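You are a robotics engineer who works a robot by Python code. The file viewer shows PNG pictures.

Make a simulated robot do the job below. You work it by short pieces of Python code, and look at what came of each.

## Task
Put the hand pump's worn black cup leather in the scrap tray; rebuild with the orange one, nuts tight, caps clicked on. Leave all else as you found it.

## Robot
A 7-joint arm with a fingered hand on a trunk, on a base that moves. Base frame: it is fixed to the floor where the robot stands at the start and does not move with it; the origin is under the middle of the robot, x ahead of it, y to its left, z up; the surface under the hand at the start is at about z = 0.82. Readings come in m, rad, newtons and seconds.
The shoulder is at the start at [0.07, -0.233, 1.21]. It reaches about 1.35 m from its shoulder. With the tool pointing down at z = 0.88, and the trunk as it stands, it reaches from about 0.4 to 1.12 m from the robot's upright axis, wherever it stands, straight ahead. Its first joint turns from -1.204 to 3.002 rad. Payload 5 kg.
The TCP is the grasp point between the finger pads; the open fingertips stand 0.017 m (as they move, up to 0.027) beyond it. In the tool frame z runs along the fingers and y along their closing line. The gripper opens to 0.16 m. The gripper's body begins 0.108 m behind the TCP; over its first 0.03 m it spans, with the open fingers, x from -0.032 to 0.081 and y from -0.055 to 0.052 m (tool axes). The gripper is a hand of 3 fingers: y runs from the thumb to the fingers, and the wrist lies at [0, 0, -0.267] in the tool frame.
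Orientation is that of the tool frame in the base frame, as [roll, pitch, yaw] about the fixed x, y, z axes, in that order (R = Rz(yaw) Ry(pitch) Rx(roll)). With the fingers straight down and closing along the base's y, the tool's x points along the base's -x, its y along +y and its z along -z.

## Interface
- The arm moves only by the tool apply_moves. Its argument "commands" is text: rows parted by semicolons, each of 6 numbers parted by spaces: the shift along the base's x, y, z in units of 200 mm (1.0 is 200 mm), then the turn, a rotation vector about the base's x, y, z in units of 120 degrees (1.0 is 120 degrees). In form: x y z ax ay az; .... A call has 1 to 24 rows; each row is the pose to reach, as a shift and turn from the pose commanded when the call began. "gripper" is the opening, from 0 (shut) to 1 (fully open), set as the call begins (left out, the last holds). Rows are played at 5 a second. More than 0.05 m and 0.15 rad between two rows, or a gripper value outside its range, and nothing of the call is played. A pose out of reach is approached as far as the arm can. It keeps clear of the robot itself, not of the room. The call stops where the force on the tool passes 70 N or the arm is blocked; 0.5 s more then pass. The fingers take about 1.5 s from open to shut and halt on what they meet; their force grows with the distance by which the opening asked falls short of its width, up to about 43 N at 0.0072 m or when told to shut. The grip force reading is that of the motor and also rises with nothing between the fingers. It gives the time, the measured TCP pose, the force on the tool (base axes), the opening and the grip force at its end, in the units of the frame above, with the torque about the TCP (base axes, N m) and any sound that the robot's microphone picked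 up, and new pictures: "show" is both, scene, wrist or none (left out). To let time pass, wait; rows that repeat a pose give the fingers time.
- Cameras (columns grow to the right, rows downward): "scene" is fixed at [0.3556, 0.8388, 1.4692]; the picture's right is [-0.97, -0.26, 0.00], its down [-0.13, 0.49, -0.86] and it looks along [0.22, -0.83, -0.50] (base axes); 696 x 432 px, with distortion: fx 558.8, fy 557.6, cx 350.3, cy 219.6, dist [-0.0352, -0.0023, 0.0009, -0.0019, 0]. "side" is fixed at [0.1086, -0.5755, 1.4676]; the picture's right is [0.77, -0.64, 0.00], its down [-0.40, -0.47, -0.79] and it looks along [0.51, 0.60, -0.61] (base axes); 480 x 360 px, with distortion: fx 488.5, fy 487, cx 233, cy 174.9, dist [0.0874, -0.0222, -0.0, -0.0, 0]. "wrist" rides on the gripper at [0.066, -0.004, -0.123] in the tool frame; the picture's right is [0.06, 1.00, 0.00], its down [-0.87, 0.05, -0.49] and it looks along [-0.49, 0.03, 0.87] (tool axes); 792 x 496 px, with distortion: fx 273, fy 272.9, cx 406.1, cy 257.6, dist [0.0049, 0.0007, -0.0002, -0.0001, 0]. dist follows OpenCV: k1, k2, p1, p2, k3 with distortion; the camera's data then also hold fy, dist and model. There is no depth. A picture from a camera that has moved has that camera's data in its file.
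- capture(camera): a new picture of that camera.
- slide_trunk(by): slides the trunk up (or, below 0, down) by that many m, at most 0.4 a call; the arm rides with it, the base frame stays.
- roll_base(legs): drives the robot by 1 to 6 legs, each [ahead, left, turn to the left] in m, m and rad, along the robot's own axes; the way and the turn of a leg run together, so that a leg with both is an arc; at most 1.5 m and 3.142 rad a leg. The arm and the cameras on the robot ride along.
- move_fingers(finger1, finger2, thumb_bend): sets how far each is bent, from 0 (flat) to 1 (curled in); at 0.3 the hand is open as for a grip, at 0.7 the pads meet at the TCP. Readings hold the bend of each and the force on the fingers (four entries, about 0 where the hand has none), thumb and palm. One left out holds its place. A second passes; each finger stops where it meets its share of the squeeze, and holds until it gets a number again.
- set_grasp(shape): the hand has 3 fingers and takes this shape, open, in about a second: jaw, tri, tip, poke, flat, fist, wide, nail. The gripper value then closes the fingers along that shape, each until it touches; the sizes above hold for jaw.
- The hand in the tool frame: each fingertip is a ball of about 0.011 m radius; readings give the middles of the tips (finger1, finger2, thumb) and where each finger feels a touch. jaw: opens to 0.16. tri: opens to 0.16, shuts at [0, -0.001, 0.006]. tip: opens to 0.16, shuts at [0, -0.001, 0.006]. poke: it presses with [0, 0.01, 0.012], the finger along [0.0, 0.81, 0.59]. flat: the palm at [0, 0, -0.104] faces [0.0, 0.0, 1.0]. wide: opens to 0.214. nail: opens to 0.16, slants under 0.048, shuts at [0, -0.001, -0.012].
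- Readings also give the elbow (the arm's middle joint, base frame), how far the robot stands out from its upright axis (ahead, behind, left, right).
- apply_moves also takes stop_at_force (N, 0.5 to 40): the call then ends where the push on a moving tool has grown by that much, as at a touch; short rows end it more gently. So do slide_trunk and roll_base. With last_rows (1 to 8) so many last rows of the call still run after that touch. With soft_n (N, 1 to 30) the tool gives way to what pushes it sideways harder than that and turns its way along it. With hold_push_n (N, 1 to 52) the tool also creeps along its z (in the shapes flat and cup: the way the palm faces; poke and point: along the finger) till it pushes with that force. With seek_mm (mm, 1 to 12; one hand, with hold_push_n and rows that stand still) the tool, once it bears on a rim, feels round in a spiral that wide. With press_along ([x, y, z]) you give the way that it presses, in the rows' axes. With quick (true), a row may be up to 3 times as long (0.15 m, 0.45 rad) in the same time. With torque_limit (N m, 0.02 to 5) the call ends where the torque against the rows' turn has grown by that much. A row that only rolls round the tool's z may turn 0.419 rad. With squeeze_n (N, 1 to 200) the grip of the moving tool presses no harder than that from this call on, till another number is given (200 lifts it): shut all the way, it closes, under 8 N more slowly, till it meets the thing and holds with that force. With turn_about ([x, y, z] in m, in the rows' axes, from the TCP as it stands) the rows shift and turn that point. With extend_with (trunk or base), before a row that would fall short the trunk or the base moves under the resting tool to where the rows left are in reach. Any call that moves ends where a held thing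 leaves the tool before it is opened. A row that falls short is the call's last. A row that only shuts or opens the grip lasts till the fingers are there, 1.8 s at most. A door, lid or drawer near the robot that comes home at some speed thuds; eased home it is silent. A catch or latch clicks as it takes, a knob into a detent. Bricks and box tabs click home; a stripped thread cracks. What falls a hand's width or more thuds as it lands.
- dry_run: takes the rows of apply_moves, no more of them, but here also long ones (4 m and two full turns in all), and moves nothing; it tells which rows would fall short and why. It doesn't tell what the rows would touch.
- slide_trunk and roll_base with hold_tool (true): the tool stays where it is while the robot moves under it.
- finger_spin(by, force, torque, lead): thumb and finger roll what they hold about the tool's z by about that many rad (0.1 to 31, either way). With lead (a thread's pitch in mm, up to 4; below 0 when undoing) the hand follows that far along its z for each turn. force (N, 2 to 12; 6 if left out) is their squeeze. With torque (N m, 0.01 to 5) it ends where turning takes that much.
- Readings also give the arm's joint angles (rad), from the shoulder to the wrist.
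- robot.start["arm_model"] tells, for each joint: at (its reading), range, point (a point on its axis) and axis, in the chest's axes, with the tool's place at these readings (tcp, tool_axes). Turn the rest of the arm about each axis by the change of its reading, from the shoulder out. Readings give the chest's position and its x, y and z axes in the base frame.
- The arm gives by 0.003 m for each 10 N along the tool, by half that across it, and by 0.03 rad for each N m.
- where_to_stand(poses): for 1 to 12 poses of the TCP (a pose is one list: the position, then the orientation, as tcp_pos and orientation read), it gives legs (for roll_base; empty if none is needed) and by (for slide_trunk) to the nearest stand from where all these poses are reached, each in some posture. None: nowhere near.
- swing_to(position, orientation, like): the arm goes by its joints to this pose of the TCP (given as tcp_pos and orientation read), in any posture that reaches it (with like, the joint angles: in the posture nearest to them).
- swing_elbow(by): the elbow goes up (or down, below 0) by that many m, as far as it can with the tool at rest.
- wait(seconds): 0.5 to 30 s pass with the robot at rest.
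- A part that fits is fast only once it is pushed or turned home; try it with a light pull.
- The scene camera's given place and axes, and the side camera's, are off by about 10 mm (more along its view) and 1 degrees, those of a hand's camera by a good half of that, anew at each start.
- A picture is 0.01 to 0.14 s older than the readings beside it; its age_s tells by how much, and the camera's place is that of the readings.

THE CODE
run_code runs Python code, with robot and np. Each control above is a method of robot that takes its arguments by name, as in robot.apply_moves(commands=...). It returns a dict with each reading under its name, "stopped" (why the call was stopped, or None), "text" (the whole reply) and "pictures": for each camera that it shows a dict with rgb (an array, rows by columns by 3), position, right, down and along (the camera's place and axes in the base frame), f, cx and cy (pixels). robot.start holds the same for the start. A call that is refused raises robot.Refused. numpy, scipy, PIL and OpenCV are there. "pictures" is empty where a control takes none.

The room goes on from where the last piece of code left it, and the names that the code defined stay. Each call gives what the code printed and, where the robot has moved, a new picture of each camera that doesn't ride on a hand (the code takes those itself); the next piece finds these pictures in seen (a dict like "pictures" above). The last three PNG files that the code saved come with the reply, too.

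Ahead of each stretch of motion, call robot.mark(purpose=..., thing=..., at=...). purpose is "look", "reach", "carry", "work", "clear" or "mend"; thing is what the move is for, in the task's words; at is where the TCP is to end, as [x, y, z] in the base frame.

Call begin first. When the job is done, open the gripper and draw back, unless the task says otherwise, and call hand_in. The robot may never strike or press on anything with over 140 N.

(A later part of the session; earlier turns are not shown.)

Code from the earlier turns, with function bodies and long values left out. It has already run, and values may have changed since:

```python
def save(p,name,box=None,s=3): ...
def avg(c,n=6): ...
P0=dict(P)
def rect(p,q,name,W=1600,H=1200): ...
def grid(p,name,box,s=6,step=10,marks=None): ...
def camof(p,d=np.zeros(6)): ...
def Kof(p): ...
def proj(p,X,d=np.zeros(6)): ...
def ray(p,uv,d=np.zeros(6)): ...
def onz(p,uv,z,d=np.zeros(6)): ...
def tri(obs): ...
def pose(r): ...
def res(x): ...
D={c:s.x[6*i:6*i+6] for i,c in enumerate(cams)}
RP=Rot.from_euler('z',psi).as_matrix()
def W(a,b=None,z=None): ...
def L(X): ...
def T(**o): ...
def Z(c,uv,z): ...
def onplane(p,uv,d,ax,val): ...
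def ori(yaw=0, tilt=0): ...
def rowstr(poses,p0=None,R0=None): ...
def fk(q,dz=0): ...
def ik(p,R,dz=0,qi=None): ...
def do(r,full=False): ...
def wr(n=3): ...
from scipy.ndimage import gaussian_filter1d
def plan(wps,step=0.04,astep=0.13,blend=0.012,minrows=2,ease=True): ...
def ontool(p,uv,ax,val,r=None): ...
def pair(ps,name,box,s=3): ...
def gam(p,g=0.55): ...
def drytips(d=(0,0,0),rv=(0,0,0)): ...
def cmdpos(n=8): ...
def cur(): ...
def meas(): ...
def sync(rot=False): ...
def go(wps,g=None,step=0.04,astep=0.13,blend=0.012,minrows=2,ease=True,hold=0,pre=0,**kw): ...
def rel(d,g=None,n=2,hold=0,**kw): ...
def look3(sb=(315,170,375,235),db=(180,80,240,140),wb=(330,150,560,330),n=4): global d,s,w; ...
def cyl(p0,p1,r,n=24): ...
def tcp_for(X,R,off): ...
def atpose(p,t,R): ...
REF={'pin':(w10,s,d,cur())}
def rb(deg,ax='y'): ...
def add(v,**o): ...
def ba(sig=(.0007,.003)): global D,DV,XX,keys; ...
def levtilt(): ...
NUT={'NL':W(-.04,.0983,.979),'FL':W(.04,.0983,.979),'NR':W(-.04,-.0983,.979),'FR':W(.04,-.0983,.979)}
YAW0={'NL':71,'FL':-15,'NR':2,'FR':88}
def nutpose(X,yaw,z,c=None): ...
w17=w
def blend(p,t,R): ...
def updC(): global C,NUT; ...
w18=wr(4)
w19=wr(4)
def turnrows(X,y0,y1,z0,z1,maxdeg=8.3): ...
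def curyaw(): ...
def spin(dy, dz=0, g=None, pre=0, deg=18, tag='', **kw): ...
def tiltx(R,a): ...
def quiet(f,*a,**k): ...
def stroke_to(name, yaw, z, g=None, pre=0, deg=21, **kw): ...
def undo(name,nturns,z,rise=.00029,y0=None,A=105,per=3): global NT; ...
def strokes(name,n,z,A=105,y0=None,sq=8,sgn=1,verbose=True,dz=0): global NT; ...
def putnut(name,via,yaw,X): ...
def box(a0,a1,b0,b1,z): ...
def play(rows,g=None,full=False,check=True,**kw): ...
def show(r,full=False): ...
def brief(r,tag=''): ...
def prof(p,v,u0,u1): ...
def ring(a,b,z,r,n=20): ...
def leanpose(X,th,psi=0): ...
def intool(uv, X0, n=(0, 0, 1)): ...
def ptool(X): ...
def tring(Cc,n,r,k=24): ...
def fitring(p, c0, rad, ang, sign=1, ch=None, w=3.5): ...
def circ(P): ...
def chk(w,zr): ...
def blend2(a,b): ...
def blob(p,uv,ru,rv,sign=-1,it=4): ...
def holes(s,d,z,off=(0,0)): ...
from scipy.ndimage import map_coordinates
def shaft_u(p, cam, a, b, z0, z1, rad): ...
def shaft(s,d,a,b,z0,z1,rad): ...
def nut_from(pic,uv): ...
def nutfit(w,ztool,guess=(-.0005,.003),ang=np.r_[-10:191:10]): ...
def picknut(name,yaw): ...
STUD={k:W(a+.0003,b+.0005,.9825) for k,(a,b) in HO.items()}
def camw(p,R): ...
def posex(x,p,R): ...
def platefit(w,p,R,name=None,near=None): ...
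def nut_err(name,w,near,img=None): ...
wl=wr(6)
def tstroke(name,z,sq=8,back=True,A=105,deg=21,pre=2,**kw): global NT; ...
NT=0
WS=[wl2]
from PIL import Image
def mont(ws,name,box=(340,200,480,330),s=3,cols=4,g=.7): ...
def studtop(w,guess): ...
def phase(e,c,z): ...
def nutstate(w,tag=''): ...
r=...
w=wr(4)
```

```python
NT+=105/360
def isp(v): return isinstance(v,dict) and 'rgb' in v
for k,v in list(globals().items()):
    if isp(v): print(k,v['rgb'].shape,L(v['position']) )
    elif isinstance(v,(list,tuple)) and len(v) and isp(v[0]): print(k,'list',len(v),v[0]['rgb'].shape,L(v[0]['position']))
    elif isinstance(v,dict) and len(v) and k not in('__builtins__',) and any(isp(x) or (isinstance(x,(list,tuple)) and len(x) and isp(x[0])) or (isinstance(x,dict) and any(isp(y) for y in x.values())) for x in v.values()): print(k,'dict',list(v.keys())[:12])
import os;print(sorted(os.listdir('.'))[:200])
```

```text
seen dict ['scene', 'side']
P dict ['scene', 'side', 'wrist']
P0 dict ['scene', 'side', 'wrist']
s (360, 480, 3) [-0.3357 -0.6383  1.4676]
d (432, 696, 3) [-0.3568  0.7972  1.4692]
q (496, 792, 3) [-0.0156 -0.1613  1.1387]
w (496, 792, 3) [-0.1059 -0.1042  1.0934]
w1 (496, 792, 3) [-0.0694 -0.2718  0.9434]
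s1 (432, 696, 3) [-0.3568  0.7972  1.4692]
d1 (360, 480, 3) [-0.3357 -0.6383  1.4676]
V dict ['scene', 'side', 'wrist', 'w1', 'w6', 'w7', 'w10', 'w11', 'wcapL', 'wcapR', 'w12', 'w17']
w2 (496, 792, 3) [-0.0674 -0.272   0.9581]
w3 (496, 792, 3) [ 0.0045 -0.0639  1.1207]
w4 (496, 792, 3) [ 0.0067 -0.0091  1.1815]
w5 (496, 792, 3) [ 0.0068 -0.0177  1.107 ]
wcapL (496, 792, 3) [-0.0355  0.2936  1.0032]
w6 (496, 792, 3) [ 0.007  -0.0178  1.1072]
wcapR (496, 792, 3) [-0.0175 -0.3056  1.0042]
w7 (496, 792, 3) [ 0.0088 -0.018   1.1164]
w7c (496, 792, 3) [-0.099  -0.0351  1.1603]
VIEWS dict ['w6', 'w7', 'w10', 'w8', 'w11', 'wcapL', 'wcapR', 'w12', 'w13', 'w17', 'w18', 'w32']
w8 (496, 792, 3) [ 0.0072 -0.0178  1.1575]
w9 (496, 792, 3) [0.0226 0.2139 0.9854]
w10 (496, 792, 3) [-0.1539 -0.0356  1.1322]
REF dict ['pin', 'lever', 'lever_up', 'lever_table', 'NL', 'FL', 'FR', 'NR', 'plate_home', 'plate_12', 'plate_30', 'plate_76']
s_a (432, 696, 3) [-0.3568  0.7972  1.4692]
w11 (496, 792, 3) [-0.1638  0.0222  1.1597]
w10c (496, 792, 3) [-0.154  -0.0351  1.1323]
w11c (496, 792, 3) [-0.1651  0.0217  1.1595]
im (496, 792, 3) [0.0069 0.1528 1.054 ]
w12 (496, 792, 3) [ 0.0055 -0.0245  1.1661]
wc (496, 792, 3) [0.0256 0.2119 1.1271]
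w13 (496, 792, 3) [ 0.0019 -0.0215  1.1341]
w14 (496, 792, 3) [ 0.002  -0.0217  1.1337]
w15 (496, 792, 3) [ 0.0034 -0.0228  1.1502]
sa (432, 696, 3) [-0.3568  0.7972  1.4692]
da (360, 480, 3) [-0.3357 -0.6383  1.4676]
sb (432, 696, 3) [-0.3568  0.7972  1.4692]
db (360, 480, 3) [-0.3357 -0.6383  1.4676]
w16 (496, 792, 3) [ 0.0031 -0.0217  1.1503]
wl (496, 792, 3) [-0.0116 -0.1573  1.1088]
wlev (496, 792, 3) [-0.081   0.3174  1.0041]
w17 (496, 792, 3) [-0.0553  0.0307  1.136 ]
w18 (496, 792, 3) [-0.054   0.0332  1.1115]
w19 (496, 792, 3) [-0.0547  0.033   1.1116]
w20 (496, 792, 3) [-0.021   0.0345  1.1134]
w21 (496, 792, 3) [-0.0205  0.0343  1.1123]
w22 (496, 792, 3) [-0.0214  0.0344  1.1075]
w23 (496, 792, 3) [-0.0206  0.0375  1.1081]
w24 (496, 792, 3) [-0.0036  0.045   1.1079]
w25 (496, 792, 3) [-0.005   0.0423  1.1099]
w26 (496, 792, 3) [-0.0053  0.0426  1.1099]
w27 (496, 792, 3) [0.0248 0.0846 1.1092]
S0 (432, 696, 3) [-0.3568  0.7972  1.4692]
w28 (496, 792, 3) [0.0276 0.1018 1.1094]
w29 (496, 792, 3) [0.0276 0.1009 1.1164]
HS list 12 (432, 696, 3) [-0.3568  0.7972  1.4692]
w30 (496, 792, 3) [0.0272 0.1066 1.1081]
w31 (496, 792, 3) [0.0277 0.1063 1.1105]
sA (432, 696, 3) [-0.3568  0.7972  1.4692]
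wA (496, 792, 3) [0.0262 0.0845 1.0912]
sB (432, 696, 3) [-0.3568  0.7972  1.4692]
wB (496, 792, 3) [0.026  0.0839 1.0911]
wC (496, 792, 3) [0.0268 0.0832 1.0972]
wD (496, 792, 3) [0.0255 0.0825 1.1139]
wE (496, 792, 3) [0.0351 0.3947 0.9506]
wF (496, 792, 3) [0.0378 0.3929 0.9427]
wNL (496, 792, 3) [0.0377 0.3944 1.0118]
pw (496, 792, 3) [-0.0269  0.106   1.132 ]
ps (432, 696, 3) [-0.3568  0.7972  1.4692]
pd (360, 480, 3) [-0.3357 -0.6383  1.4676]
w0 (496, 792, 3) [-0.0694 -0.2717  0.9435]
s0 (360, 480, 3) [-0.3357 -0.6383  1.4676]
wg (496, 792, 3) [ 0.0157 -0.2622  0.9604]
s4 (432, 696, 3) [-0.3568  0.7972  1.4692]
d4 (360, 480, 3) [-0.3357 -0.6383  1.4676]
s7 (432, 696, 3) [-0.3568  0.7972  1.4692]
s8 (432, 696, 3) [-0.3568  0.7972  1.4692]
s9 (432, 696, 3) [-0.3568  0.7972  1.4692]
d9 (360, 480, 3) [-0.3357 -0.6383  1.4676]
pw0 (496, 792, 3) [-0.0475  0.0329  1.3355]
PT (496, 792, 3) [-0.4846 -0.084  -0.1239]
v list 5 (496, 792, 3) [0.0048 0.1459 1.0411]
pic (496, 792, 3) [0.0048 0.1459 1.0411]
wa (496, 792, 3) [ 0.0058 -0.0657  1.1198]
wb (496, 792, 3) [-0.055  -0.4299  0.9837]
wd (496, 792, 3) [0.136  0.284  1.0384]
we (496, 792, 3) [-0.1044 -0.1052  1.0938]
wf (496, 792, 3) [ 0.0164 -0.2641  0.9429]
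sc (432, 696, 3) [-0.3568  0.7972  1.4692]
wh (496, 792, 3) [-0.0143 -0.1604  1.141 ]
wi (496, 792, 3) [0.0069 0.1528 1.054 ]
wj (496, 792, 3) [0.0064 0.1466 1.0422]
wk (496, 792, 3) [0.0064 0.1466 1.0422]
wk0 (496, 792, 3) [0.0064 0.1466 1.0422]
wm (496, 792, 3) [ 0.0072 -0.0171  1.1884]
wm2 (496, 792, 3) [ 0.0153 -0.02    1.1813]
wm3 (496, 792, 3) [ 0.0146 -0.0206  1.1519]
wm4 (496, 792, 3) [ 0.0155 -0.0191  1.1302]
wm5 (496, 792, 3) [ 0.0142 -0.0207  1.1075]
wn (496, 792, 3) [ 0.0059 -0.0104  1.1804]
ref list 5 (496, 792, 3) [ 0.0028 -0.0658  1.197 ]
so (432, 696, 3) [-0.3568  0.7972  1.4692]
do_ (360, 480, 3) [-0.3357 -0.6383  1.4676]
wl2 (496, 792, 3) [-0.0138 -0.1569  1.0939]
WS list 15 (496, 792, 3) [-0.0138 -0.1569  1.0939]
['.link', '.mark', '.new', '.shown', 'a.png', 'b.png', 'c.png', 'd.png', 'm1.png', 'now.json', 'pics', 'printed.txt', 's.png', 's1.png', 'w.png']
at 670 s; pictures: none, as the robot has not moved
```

```python
for k in ['NL','FL','FR','NR']:
    v=REF[k];print(k,type(v),[ (type(x), L(x['position']) if isp(x) else x) for x in (v if isinstance(v,(list,tuple)) else [v])])
def crop_at(w,X,half=45,s=5,cam='wrist'):
    u=proj(w,np.array([X]),D[cam])[0];b=(int(u[0])-half,int(u[1])-half,int(u[0])+half,int(u[1])+half)
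    return np.array(Image.fromarray(np.clip(gam(w,.7)['rgb'],0,255).astype(np.uint8)).crop(b).resize((2*half*s,2*half*s),Image.BICUBIC))
first=lambda v: v if isp(v) else [x for x in v if isp(x)][0]
ims=[crop_at(first(REF[k]),STUD[k]) for k in ['NL','FL','FR','NR']]
ims2=[crop_at(w18,STUD['NL']),crop_at(w17,STUD['NL']),crop_at(wl,STUD['NR']),crop_at(WS[-1],STUD['NR'])]
Image.fromarray(np.vstack([np.hstack(ims),np.hstack(ims2)])).save('m1.png')
```

```text
NL <class 'tuple'> [(<class 'dict'>, array([0.0377, 0.3944, 1.0118])), (<class 'tuple'>, (array([0.6038, 0.3898, 0.8892]), array([[ 0.9351, -0.3543,  0.    ],
       [-0.3543, -0.9351, -0.    ],
       [ 0.    ,  0.    , -1.    ]])))]
FL <class 'tuple'> [(<class 'dict'>, array([0.0449, 0.3499, 0.9942])), (<class 'dict'>, {'stopped': None, 'text': "t: 285.4\ntcp_pos: [0.6755, 0.3887, 0.8679]\norientation: [-3.142, -0.008, -1.763]\nforce: [-0.1, -0.3, -0.3]\nft_torque: [-0.02, 0.01, -0.02]\nopening: 0.0317\nfinger_force: 0.1\nshape: tip\nbend: [0.62, 0.62, 0.62]\nfinger forces: [0.0, 0.0, 0.0, 0.1, 0.1, 0.0]\nfingertips: [[0.0152, 0.0255, 0.0063], [-0.0146, 0.0258, 0.0054], [0.0002, -0.028, 0.0049]]\njoint angles: [1.511, -0.375, -2.007, 1.105, -1.18, 0.127, 0.138]\nelbow: [0.5758, 0.0044, 1.3907]\njoints allow a turn about the tool's z of: [2.967, -3.142]\ntrunk travel left (down, up): [-0.829, 0.111]\nrobot x, y, heading: [-0.0027, 0.0017, -0.003]\nstands out: [0.757, 0.28, 0.443, 0.322]\nchest position: [0.0076, 0.0013, 1.4361]\nchest axes: [[1.0, 0.0, -0.0049], [0.0, 1.0, -0.0005], [0.0049, 0.0005, 1.0]]", 't': 285.4, 'tcp_pos': [0.6755, 0.3887, 0.8679], 'orientation': [-3.142, -0.008, -1.763], 'force': [-0.1, -0.3, -0.3], 'ft_torque': [-0.02, 0.01, -0.02], 'opening': 0.0317, 'finger_force': 0.1, 'shape': 'tip', 'bend':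 [0.62, 0.62, 0.62], 'finger forces': [0.0, 0.0, 0.0, 0.1, 0.1, 0.0], 'fingertips': [[0.0152, 0.0255, 0.0063], [-0.0146, 0.0258, 0.0054], [0.0002, -0.028, 0.0049]], 'joint angles': [1.511, -0.375, -2.007, 1.105, -1.18, 0.127, 0.138], 'elbow': [0.5758, 0.0044, 1.3907], "joints allow a turn about the tool's z of": [2.967, -3.142], 'trunk travel left (down, up)': [-0.829, 0.111], 'robot x, y, heading': [-0.0027, 0.0017, -0.003], 'stands out': [0.757, 0.28, 0.443, 0.322], 'chest position': [0.0076, 0.0013, 1.4361], 'chest axes': [[1.0, 0.0, -0.0049], [0.0, 1.0, -0.0005], [0.0049, 0.0005, 1.0]], 'pictures': {}})]
FR <class 'tuple'> [(<class 'dict'>, array([ 0.0497, -0.4505,  0.9929])), (<class 'dict'>, {'stopped': None, 'text': "t: 363.1\ntcp_pos: [0.5292, -0.3984, 0.8696]\norientation: [-3.138, -0.006, -1.761]\nforce: [-0.1, 0.7, -0.4]\nft_torque: [-0.03, -0.02, -0.01]\nopening: 0.0311\nfinger_force: 0.2\nshape: tip\nbend: [0.62, 0.62, 0.62]\nfinger forces: [0.0, 0.1, 0.0, 0.0, 0.0, 0.0]\nfingertips: [[0.0155, 0.0269, 0.0069], [-0.0155, 0.0253, 0.006], [0.0011, -0.0275, 0.0052]]\njoint angles: [1.576, 1.119, -2.119, 2.143, -1.108, -0.293, -0.421]\nelbow: [0.3431, -0.7245, 1.4237]\njoints allow a turn about the tool's z of: [3.316, -2.618]\ntrunk travel left (down, up): [-0.83, 0.11]\nrobot x, y, heading: [-0.0027, 0.0017, -0.003]\nstands out: [0.628, 0.28, 0.28, 0.826]\nchest position: [0.0045, -0.0081, 1.4435]\nchest axes: [[1.0, 0.0001, -0.003], [-0.0001, 1.0, 0.0053], [0.003, -0.0053, 1.0]]", 't': 363.1, 'tcp_pos': [0.5292, -0.3984, 0.8696], 'orientation': [-3.138, -0.006, -1.761], 'force': [-0.1, 0.7, -0.4], 'ft_torque': [-0.03, -0.02, -0.01], 'opening': 0.0311, 'finger_force': 0.2, 'shape': 'tip', 'bend': [0.62, 0.62, 0.62], 'finger forces': [0.0, 0.1, 0.0, 0.0, 0.0, 0.0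], 'fingertips': [[0.0155, 0.0269, 0.0069], [-0.0155, 0.0253, 0.006], [0.0011, -0.0275, 0.0052]], 'joint angles': [1.576, 1.119, -2.119, 2.143, -1.108, -0.293, -0.421], 'elbow': [0.3431, -0.7245, 1.4237], "joints allow a turn about the tool's z of": [3.316, -2.618], 'trunk travel left (down, up)': [-0.83, 0.11], 'robot x, y, heading': [-0.0027, 0.0017, -0.003], 'stands out': [0.628, 0.28, 0.28, 0.826], 'chest position': [0.0045, -0.0081, 1.4435], 'chest axes': [[1.0, 0.0001, -0.003], [-0.0001, 1.0, 0.0053], [0.003, -0.0053, 1.0]], 'pictures': {}})]
NR <class 'tuple'> [(<class 'dict'>, array([-0.0832, -0.2745,  0.9943])), (<class 'dict'>, {'stopped': None, 'text': "t: 436.8\ntcp_pos: [0.432, -0.2014, 0.8701]\norientation: [-3.139, -0.004, -1.759]\nforce: [-0.2, 0.0, 0.3]\nft_torque: [0.01, -0.02, 0.03]\nopening: 0.0319\nfinger_force: 0.2\nshape: tip\nbend: [0.62, 0.62, 0.62]\nfinger forces: [0.0, 0.0, 0.0, 0.1, 0.0, 0.0]\nfingertips: [[0.0142, 0.0257, 0.0058], [-0.0149, 0.0271, 0.0068], [0.0, -0.028, 0.0046]]\njoint angles: [1.546, 0.709, -2.185, 2.377, -1.127, -0.461, 0.192]\nelbow: [0.5137, -0.5758, 1.4071]\njoints allow a turn about the tool's z of: [2.793, -3.142]\ntrunk travel left (down, up): [-0.828, 0.112]\nrobot x, y, heading: [-0.0027, 0.0017, -0.003]\nstands out: [0.614, 0.28, 0.28, 0.677]\nchest position: [0.0042, -0.0045, 1.4396]\nchest axes: [[1.0, 0.0, -0.0037], [0.0, 1.0, 0.0039], [0.0037, -0.0039, 1.0]]", 't': 436.8, 'tcp_pos': [0.432, -0.2014, 0.8701], 'orientation': [-3.139, -0.004, -1.759], 'force': [-0.2, 0.0, 0.3], 'ft_torque': [0.01, -0.02, 0.03], 'opening': 0.0319, 'finger_force': 0.2, 'shape': 'tip', 'bend': [0.62, 0.62, 0.62], 'finger forces': [0.0, 0.0, 0.0, 0.1, 0.0, 0.0], 'fingertips': [[0.0142, 0.0257, 0.0058], [-0.0149, 0.0271, 0.0068], [0.0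, -0.028, 0.0046]], 'joint angles': [1.546, 0.709, -2.185, 2.377, -1.127, -0.461, 0.192], 'elbow': [0.5137, -0.5758, 1.4071], "joints allow a turn about the tool's z of": [2.793, -3.142], 'trunk travel left (down, up)': [-0.828, 0.112], 'robot x, y, heading': [-0.0027, 0.0017, -0.003], 'stands out': [0.614, 0.28, 0.28, 0.677], 'chest position': [0.0042, -0.0045, 1.4396], 'chest axes': [[1.0, 0.0, -0.0037], [0.0, 1.0, 0.0039], [0.0037, -0.0039, 1.0]], 'pictures': {}})]
at 670 s; pictures: m1.png
```

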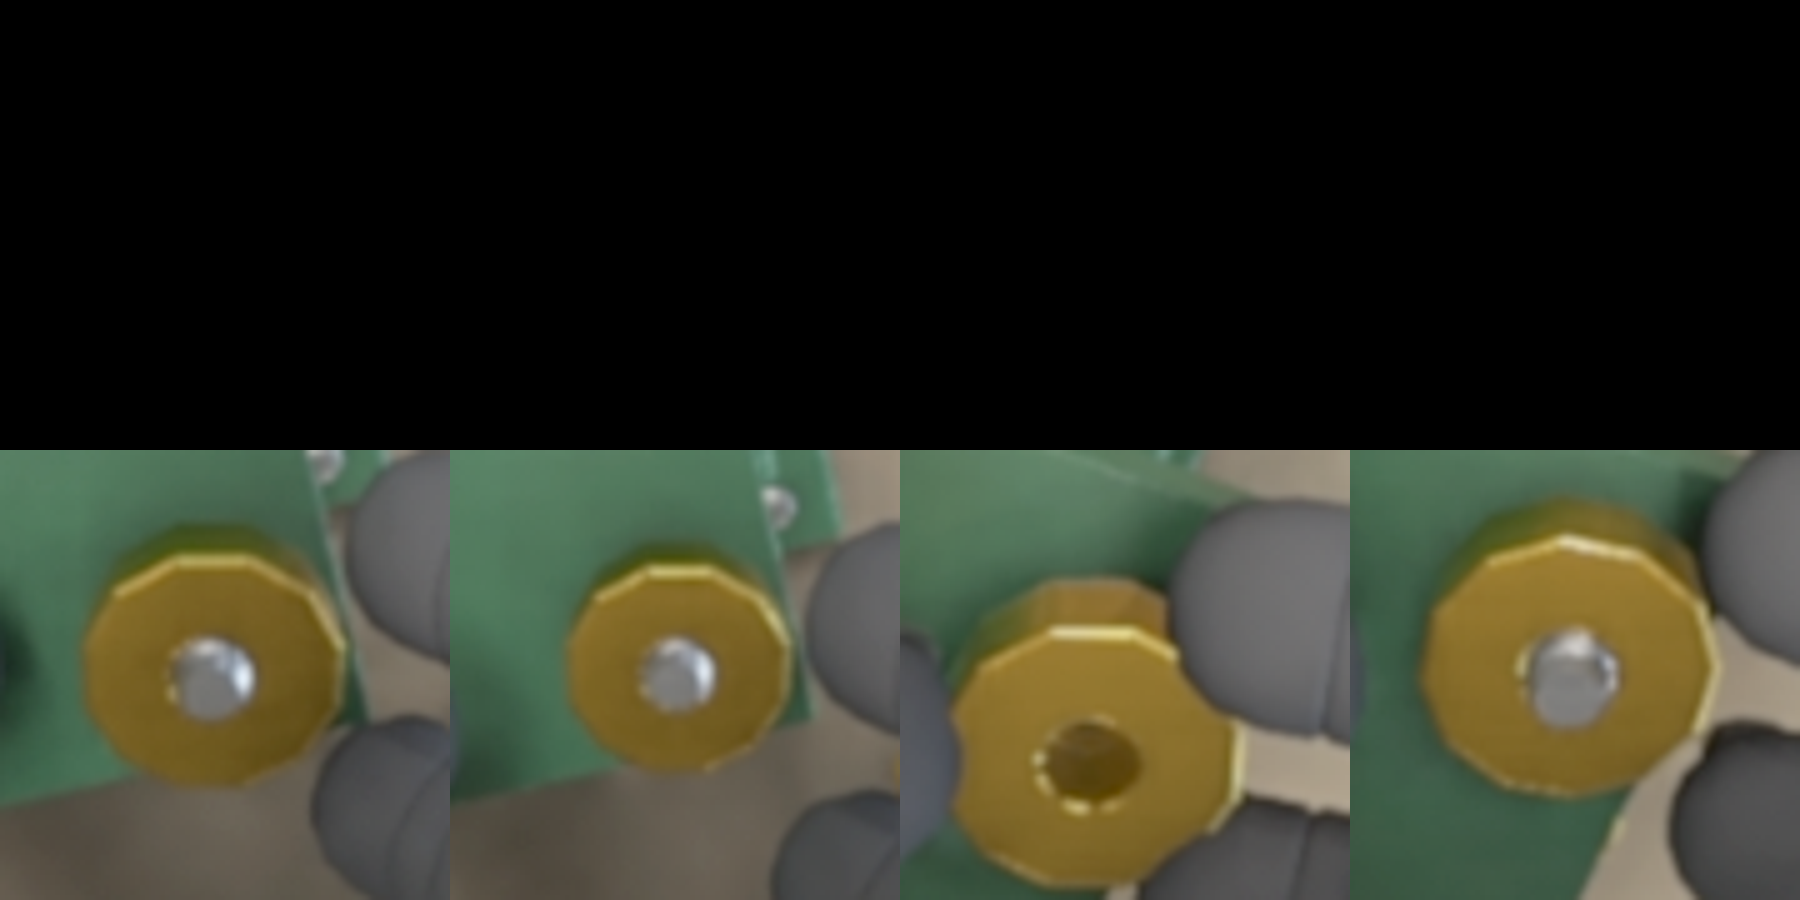

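```python
def protr(w,zt,guess=(-.001,.003),tag=''):
    c,rad,sd,e=nutfit(w,zt,guess=guess,ang=np.r_[0:360:4]);cu=ptool(c[None])[0]
    cs,low,ar=studtop(w,cu+[0,3])
    xl=intool(np.array([[cs[0],low]]),zt)[0];H=zt+.1235
    h=(c[0]-xl[0]-.004)*H/(.066-xl[0])
    print(tag,(c*1e3).round(1),'rad %.2f sd %.2f h %.2f'%(rad*1e3,sd*1e3,h*1e3));return h
def toolxy(w,X):
    u=proj(w,np.array([X]),D['wrist']);return u
for w_,nm in((w18,'w18'),(w17,'w17'),(w19,'w19')):
    zt=w_['position'][2]-.979-.1235
    g=intool(proj(w_,np.array([NUT['NL']]),D['wrist']),zt)[0]
    protr(w_,zt,g[:2],nm)
for i in range(1,len(WS)):
    protr(WS[i],WS[i]['position'][2]-(.979+max(0,(13-i))*.0003)-.1235,tag=i)
```

```text
Traceback (most recent call last):
  File "code173", line 12, in <module>
    protr(w_,zt,g[:2],nm)
                ~^^^^
IndexError: invalid index to scalar variable.
at 670 s; pictures: none, as the robot has not moved
```

```python
def protr(w,zt,guess=(-.001,.003),tag=''):
    c,rad,sd,e=nutfit(w,zt,guess=guess,ang=np.r_[0:360:4]);cu=ptool(c[None])[0]
    cs,low,ar=studtop(w,cu+[0,3])
    xl=np.ravel(intool(np.array([[cs[0],low]]),zt));H=zt+.1235
    h=(c[0]-xl[0]-.004)*H/(.066-xl[0])
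    print(tag,(c*1e3).round(1),'rad %.2f sd %.2f h %.2f'%(rad*1e3,sd*1e3,h*1e3));return h
for w_,nm in((w18,'w18'),(w17,'w17'),(w19,'w19')):
    zt=w_['position'][2]-.979-.1235
    g=np.ravel(intool(proj(w_,np.array([NUT['NL']]),D['wrist']),zt))
    protr(w_,zt,g[:2],nm)
for i in range(1,len(WS)):
    protr(WS[i],WS[i]['position'][2]-(.979+max(0,(13-i))*.0003)-.1235,tag=i)
```

```text
w18 [-2.2  3.8  9. ] rad 14.06 sd 0.18 h 2.13
w17 [-3.9  4.8 33.5] rad 13.92 sd 0.19 h 2.16
w19 [-2.6  3.8  9.1] rad 13.33 sd 0.99 h 2.26
1 [ -0.4   2.9 -13.1] rad 13.86 sd 0.42 h -1.29
2 [ -1.2   2.7 -13.2] rad 14.12 sd 0.40 h -0.76
3 [ -2.    1.9 -12. ] rad 14.07 sd 0.50 h -0.71
4 [  0.    2.7 -14.2] rad 13.95 sd 0.42 h -0.50
5 [ -1.5   3.1 -11.8] rad 13.97 sd 0.44 h -0.44
6 [ -0.7   3.  -13. ] rad 13.90 sd 0.44 h 0.03
7 [ -1.5   3.1 -11.7] rad 14.01 sd 0.43 h 0.40
8 [ -1.4   3.2 -10.6] rad 14.10 sd 0.36 h 0.70
9 [ -1.6   2.5 -11.5] rad 14.04 sd 0.44 h 0.97
10 [ -0.3   2.8 -11.7] rad 13.94 sd 0.36 h 1.54
11 [ -0.9   3.2 -10.9] rad 13.94 sd 0.36 h 2.06
12 [-0.3  2.7 -9.7] rad 14.01 sd 0.36 h 2.40
13 [-1.1  2.  -9.6] rad 13.97 sd 0.35 h 2.96
14 [-0.4  2.7 -9.6] rad 13.87 sd 0.40 h 2.71
at 670 s; pictures: none, as the robot has not moved
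```

```python
wend=wr(5)
r=stroke_to('NR',107,.9684,g=.029,pre=1);brief(r)
WS.append(wr(5));nutstate(WS[-1]);protr(WS[-1],WS[-1]['position'][2]-.979-.1235)
seq=[WS[-1]]
r=stroke_to('NR',97,.9684,g=.010,pre=4,squeeze_n=28,deg=10,torque_limit=.3);brief(r);seq.append(wr(4));print(r['touch'])
for y in (87,77):
    if r['stopped']: break
    r=stroke_to('NR',y,.9684,deg=10,torque_limit=.3);brief(r);seq.append(wr(4))
mont(seq,'m1.png')
for w in seq[1:]: nutstate(w)
```

```text
t 672.3 [-0.038  -0.0971  0.9688] rpy [  0.6   0.2 107. ] F [-0.6 -0.6  0.3] Tq [ 0.   -0.01  0.01] op 0.0285 ff [0.0, 0.0, 0.0] y [24.6, 25.4, -26.8]  
 [ -1.56   1.71 -11.  ] 13.07 low-ctr 9.71 area 258 phase 6.1 amp 0.21
 [-1.6  2.2 -9.6] rad 13.91 sd 0.32 h 3.42
 t 674.5 [-0.038  -0.0967  0.9684] rpy [ 0.5  0.4 97.2] F [-1.8 -2.1 -0.6] Tq [0.03 0.02 0.05] op 0.0172 ff [12.2, 12.7, 20.4] y [18.0, 20.5, -20.3]  
[[0.009, 0.0107, -0.0026], [-0.0093, 0.0143, -0.0035], [-0.0032, -0.0107, -0.0062]]
 t 675.2 [-0.0381 -0.0971  0.9686] rpy [ 0.3  0.5 86.8] F [-2.9 -1.3 -0.5] Tq [0.03 0.02 0.03] op 0.0167 ff [11.7, 12.9, 19.8] y [18.0, 20.5, -20.3]  
 t 675.7 [-0.0381 -0.0976  0.9678] rpy [ 0.5  0.3 77.1] F [-2.1 -0.5  0.3] Tq [ 0.03 -0.03  0.05] op 0.0167 ff [12.1, 12.9, 19.5] y [18.0, 20.5, -20.3]  
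 [ -3.74   0.8  -11.  ] 12.02 low-ctr 5.87 area 194 phase 2.9 amp 0.00
 [ -3.51   0.88 -11.  ] 12.08 low-ctr 6.00 area 186 phase 7.3 amp 0.03
 [ -3.6    0.92 -11.  ] 12.0 low-ctr 5.85 area 195 phase 10.9 amp 0.01
at 676 s; pictures: scene, side, m1.png
```

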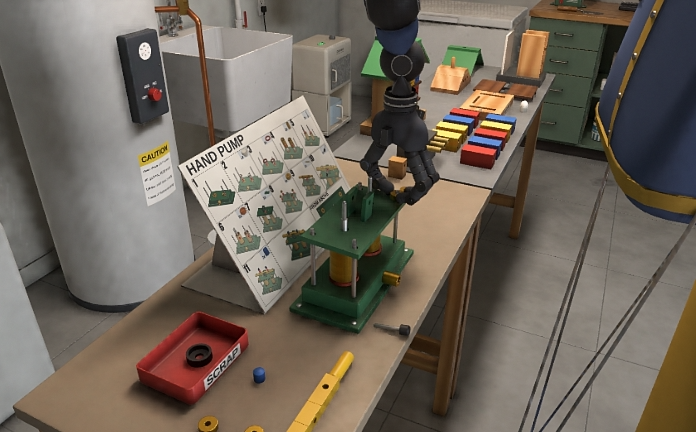

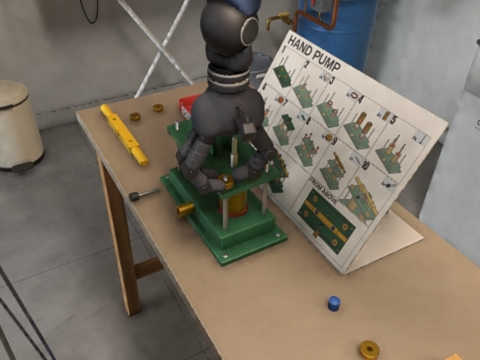

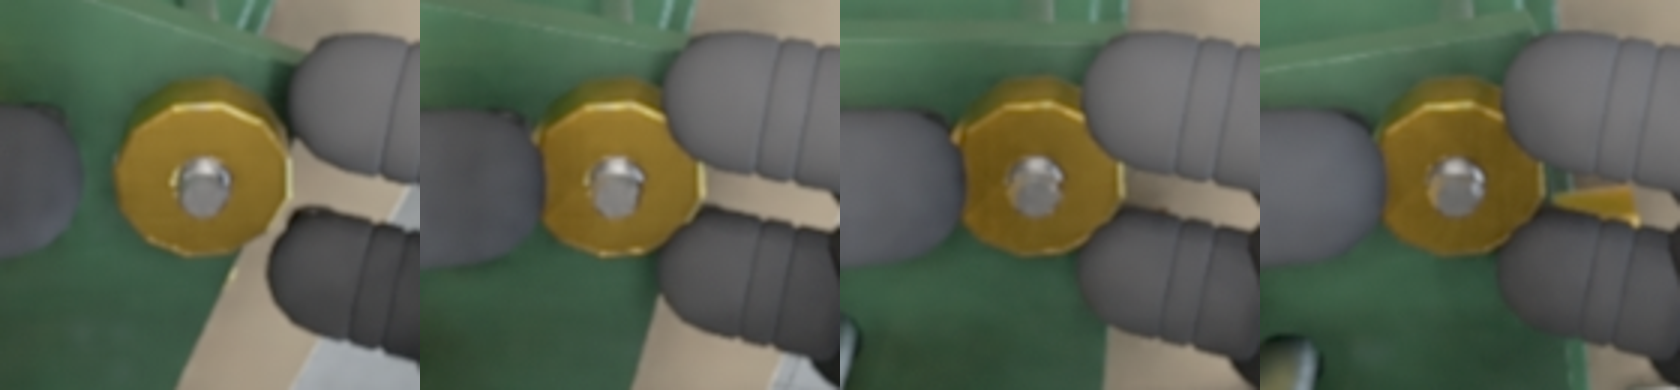

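```python
r=stroke_to('NR',2,.9684,deg=12,torque_limit=.25);brief(r);NT+=105/360
if not r['stopped'] and r['ft_torque'][2]<.15:
    r=stroke_to('NR',107,.9682,g=.029,pre=1);brief(r)
    WS.append(wr(5));nutstate(WS[-1]);protr(WS[-1],WS[-1]['position'][2]-.979-.1235)
    s=avg('side',8);d=avg('scene',8)
    a=crop_at(P0['side'],STUD['NR'],25,12,'side');b=crop_at(s,STUD['NR'],25,12,'side')
    a2=crop_at(P0['scene'],STUD['NR'],25,12,'scene');b2=crop_at(d,STUD['NR'],25,12,'scene')
    Image.fromarray(np.vstack([np.hstack([a,b]),np.hstack([a2,b2])])).save('m1.png')
```

```text
t 677.4 [-0.0408 -0.0987  0.9684] rpy [0.4 0.5 1.9] F [-5.2 -0.2  1.3] Tq [-0.04 -0.06  0.1 ] op 0.0161 ff [12.5, 13.1, 23.3] y [18.3, 19.7, -20.3]  
 t 680.8 [-0.0379 -0.0959  0.9686] rpy [  0.3   0.3 107.2] F [ 0.3 -0.7  0.6] Tq [ 0.04 -0.01 -0.02] op 0.029 ff [0.0, 0.0, 0.0] y [24.8, 25.5, -26.2]  
 [ -0.46   1.44 -11.  ] 12.98 low-ctr 10.06 area 268 phase -10.8 amp 0.11
 [ -0.2   1.9 -10.3] rad 13.68 sd 0.45 h 3.50
at 681 s; pictures: scene, side, m1.png
```

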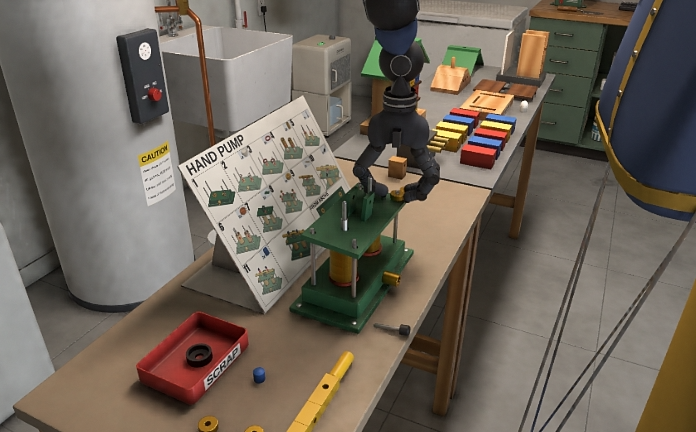

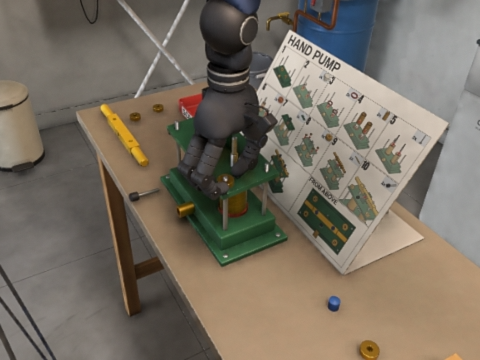

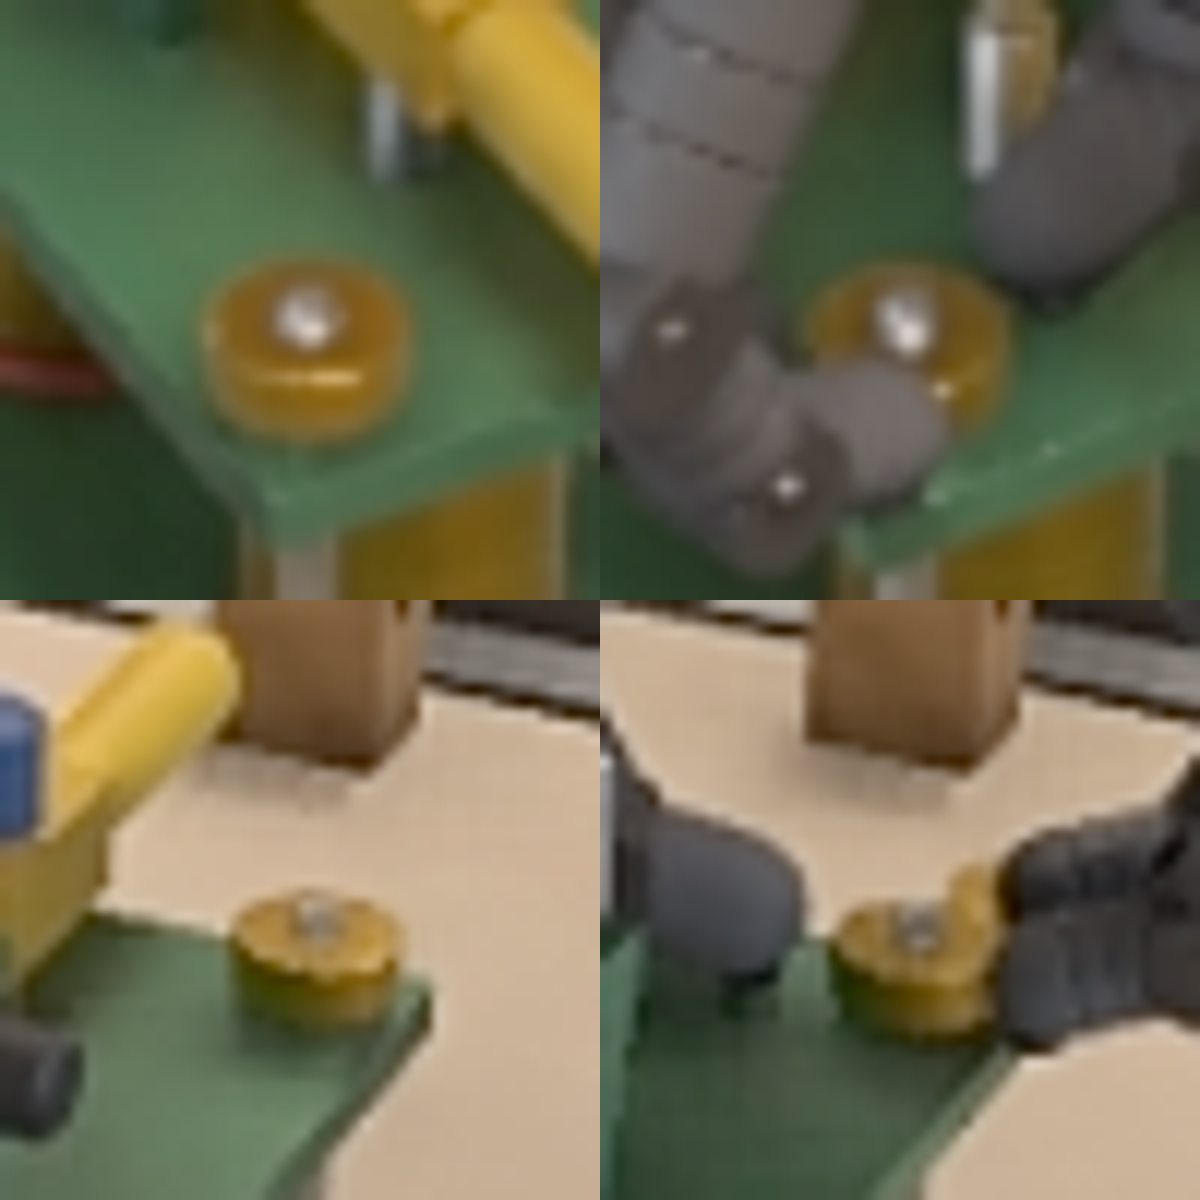

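```python
def box_(p,box,s,g=.7): return np.array(Image.fromarray(np.clip(gam(p,g)['rgb'],0,255).astype(np.uint8)).crop(box).resize(((box[2]-box[0])*s,(box[3]-box[1])*s),Image.BICUBIC))
B=(290,175,420,300)
a=box_(P0['scene'],B,7);b=box_(d,B,7)
Image.fromarray(np.hstack([a,b])).save('m1.png')
B2=(160,115,285,215)
a=box_(P0['side'],B2,7);b=box_(s,B2,7)
Image.fromarray(np.hstack([a,b])).save('m2.png')
df=lambda x,y: np.clip(128+(x.astype(float)-y.astype(float))*1.5,0,255).astype(np.uint8)
Image.fromarray(df(box_(d,B,7),box_(P0['scene'],B,7))).save('m3.png')
```

```text
at 681 s; pictures: m1.png, m2.png, m3.png
```

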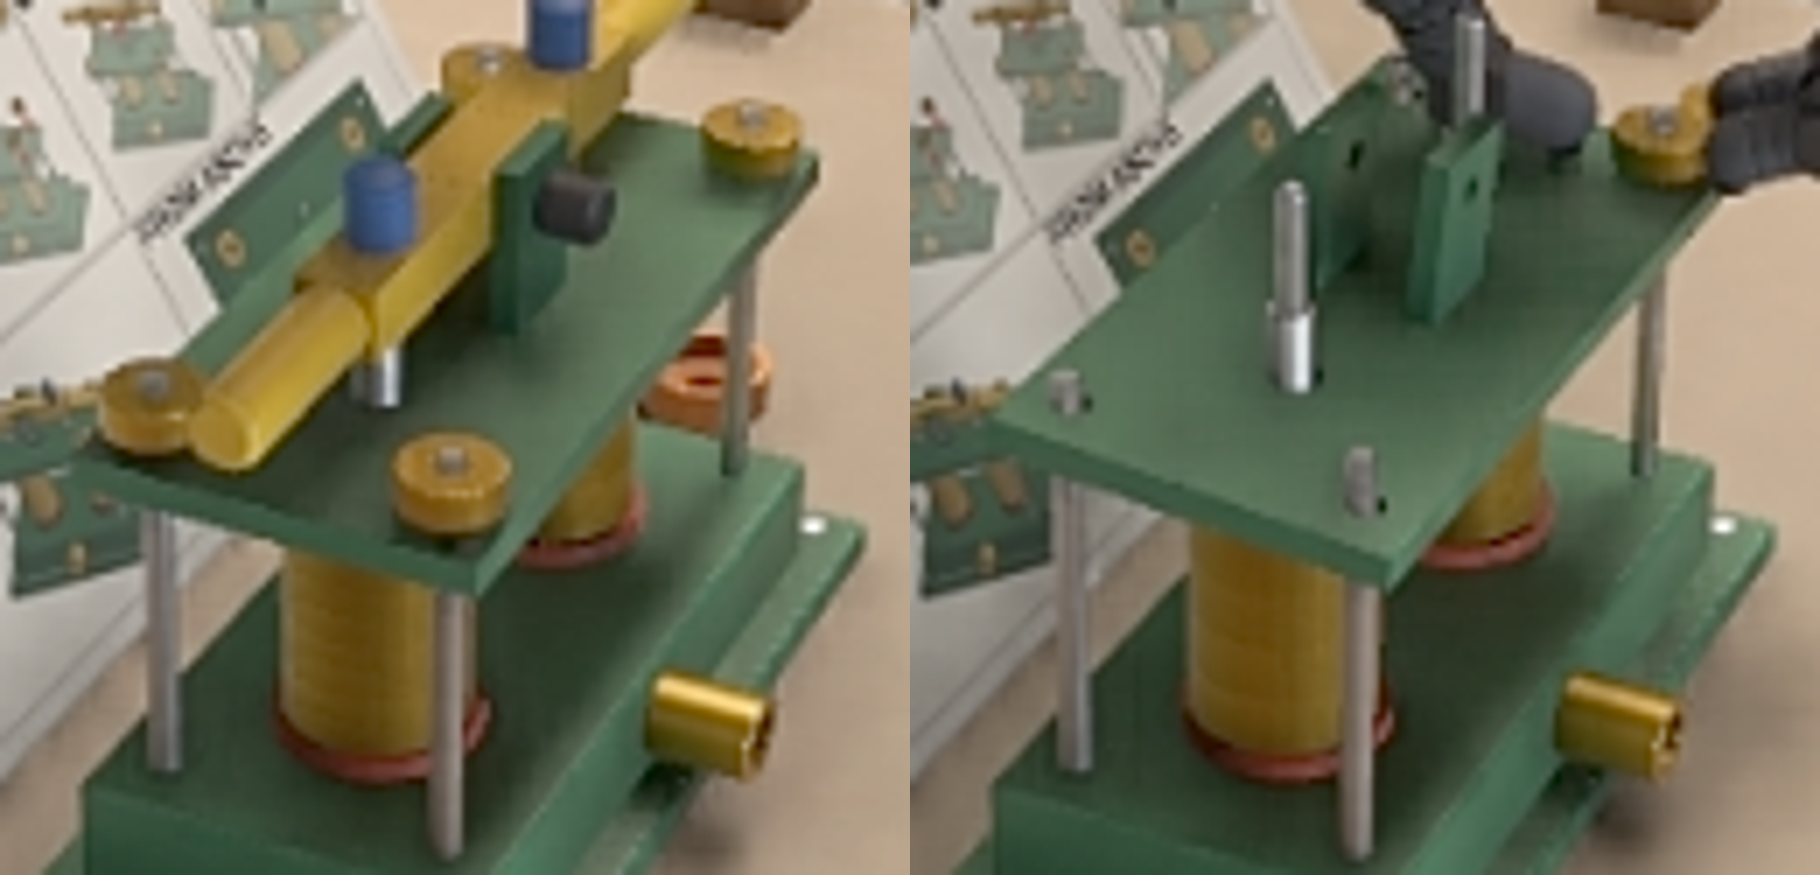

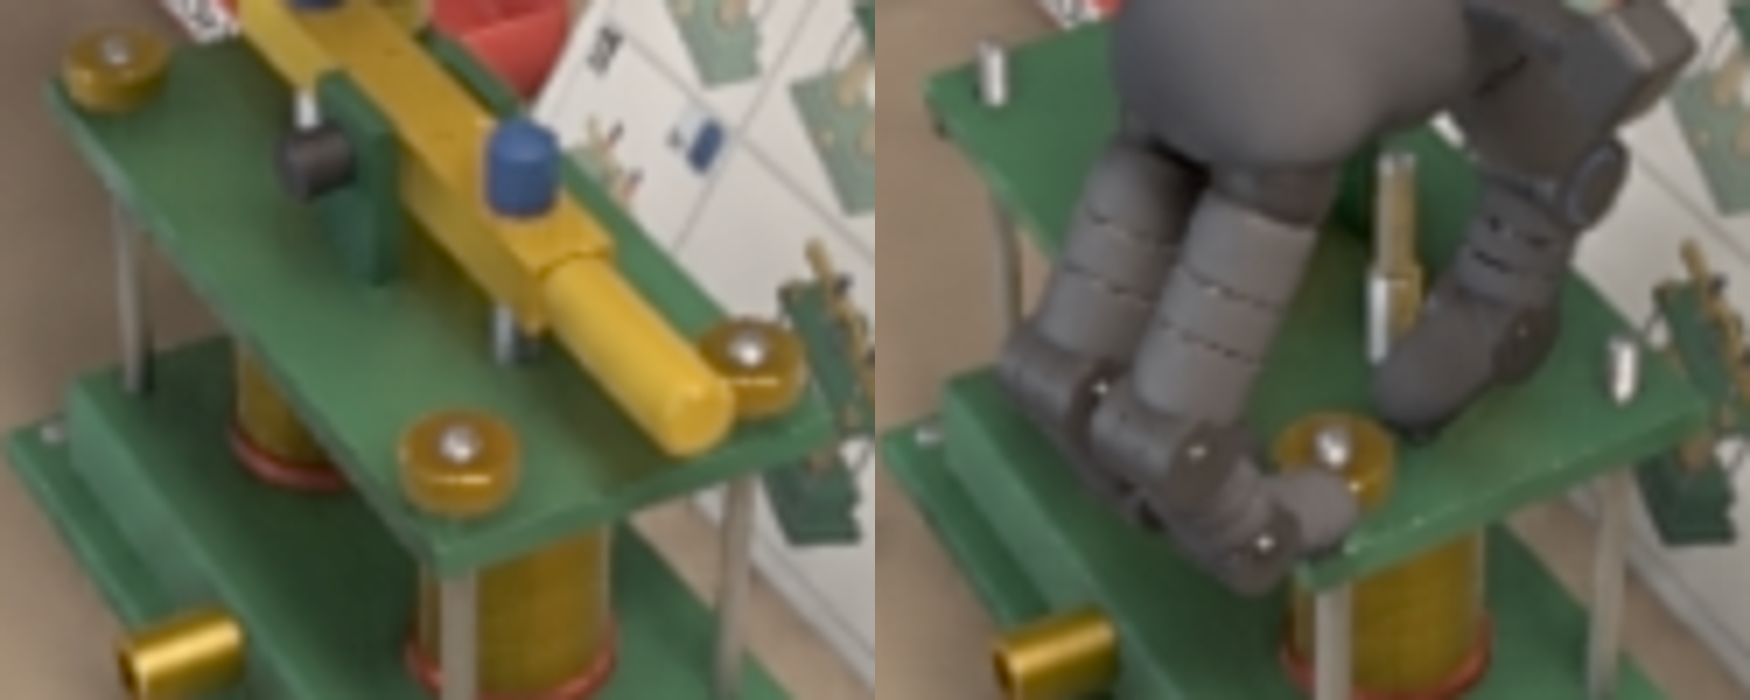

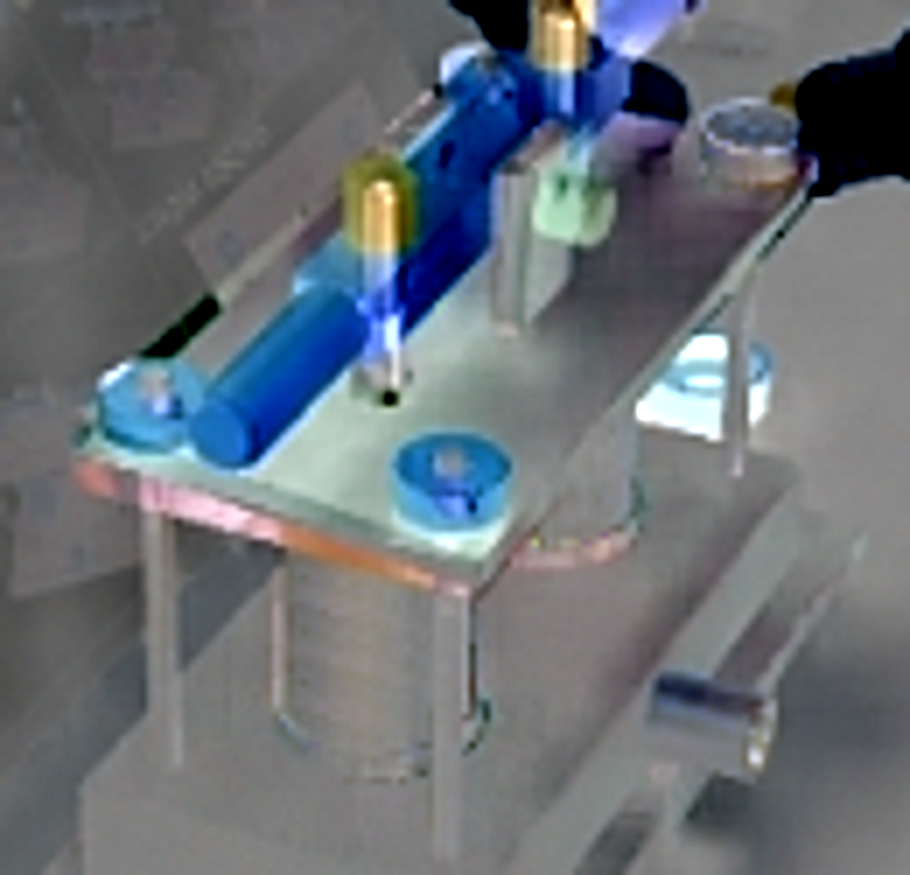

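```python
def edgez(p,X,cam='scene',rng=(-.006,.014)):
    # height of the plate's lower edge above its nominal place, from green-to-other transition
    dz=np.arange(rng[0],rng[1],.0001);uv=proj(p,np.array(X)+np.outer(dz,[0,0,1]),D[cam]);im=p['rgb'].astype(float)
    g=(im[:,:,1]-im[:,:,0])/(im.mean(2)+10);v=gaussian_filter1d(map_coordinates(g,[uv[:,1],uv[:,0]],order=1),6)
    gr=np.gradient(v);return dz[np.argmax(gr[8:-8])+8]*1e3
PTS=[W(.034,.114,.959),W(.028,.114,.959),W(.010,.114,.959),W(-.005,.114,.959),W(-.02,.114,.959),W(-.054,-.06,.959),W(-.054,-.07,.959)]
E0=np.array([edgez(P0['scene'],X) for X in PTS])
def tilt(n=6):
    p=avg('scene',n);e=np.array([edgez(p,X) for X in PTS])-E0;print('plate edge up by',e.round(1));return e
print(E0.round(1));tilt()
robot.mark(purpose='mend',thing='near-right nut',at=[float(x) for x in cur()[0]])
def ustroke(name,z,sq=14,A=105):
    y0=YAW0[name]
    r=stroke_to(name,y0,z,g=.029,pre=1);brief(r,'back')
    if r['stopped'] or np.linalg.norm(r['force'])>8: return None
    r=stroke_to(name,y0+A,z,g=.012,pre=2,squeeze_n=sq);brief(r,'undo');return r
for i in range(2):
    r=ustroke('NR',.9688)
    e=tilt()
    if r is None or r['stopped'] or e[0]<1: break
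```

```text
[-2.2 -2.3 -2.7 -2.9 -3.6  0.4 -0.2]
plate edge up by [ 8.5  8.4  7.6  6.2  5.  -2.  -3.9]
back t 682.8 [-0.0402 -0.0985  0.9693] rpy [0.3 0.5 1.7] F [ 0.1 -1.1  0.2] Tq [ 0.   -0.01 -0.02] op 0.0291 ff [0.0, 0.0, 0.1] y [24.8, 25.5, -26.2]  
undo t 685.2 [-0.0375 -0.0958  0.9698] rpy [  0.7   0.4 107.2] F [-5.4  4.8  5.1] Tq [-0.01  0.03 -0.09] op 0.0175 ff [7.8, 9.3, 10.1] y [18.5, 19.6, -20.1]  
plate edge up by [ 6.2  6.1  5.6  4.1  3.1 -5.1 -4.2]
back t 688.7 [-0.0396 -0.1     0.9689] rpy [0.3 0.5 1.7] F [ 0.2  0.4 -0.8] Tq [ 0.04 -0.    0.01] op 0.0269 ff [0.0, 0.0, 0.0] y [25.3, 24.6, -26.3]  
undo t 691.2 [-0.0386 -0.0963  0.9699] rpy [  0.3   0.1 106.9] F [-2.6  2.8  2.7] Tq [-0.07  0.05 -0.07] op 0.0156 ff [7.3, 10.1, 10.7] y [17.7, 18.8, -19.3]  
plate edge up by [ 4.2  4.1  3.6  2.2  1.6  2.2 -4.1]
at 691 s; pictures: scene, side
```

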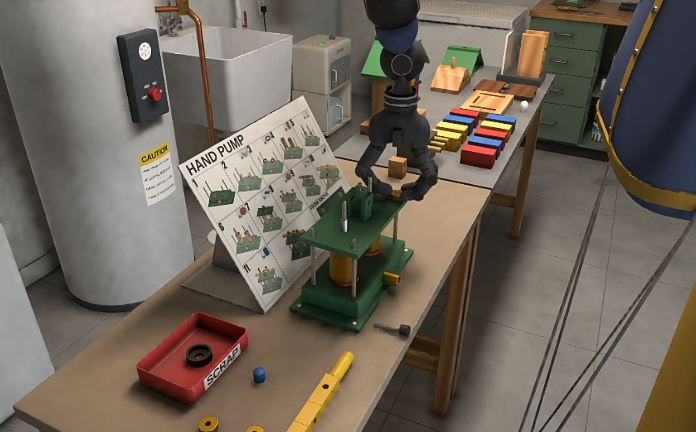

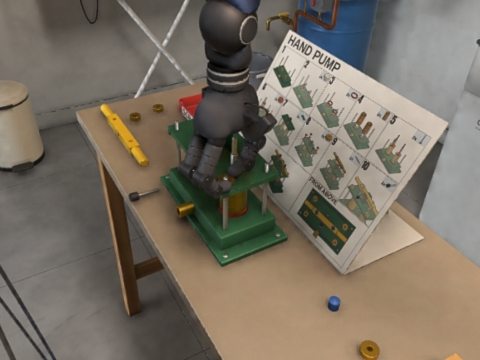

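```python
NUT['NR']=NUT['NR']+RP@np.array([-.0004,.0004,0])
for i in range(2):
    r=ustroke('NR',.9690,sq=12)
    e=tilt()
    if r is None or r['stopped'] or e[0]<.8: break
```

```text
back t 694.7 [-0.0396 -0.0978  0.9691] rpy [0.4 0.5 1.4] F [0.6 0.4 0.1] Tq [-0.02 -0.01  0.01] op 0.0268 ff [0.0, 0.0, 0.0] y [24.4, 25.4, -27.1]  
undo t 697.1 [-0.0394 -0.0957  0.9698] rpy [  0.5   0.3 107.1] F [-3.1  2.2  2.8] Tq [ 0.01 -0.02 -0.05] op 0.017 ff [6.1, 7.7, 8.7] y [18.7, 17.3, -20.4]  
plate edge up by [ 2.3  2.1  1.7  1.8  0.9 -4.9 -4.1]
back t 700.8 [-0.0403 -0.098   0.9691] rpy [0.3 0.6 1.5] F [ 0.4  0.2 -0.4] Tq [-0.03  0.01  0.01] op 0.0265 ff [0.0, 0.0, 0.1] y [24.5, 25.6, -26.3]  
undo t 703.3 [-0.0386 -0.0946  0.9693] rpy [  0.1   0.2 107.1] F [-3.2  1.8  4. ] Tq [ 0.03  0.02 -0.04] op 0.0167 ff [7.5, 7.6, 9.5] y [18.9, 17.6, -19.3]  
plate edge up by [ 0.3  0.1  1.3  0.  -0.2 -4.4 -4.3]
at 703 s; pictures: scene, side
```

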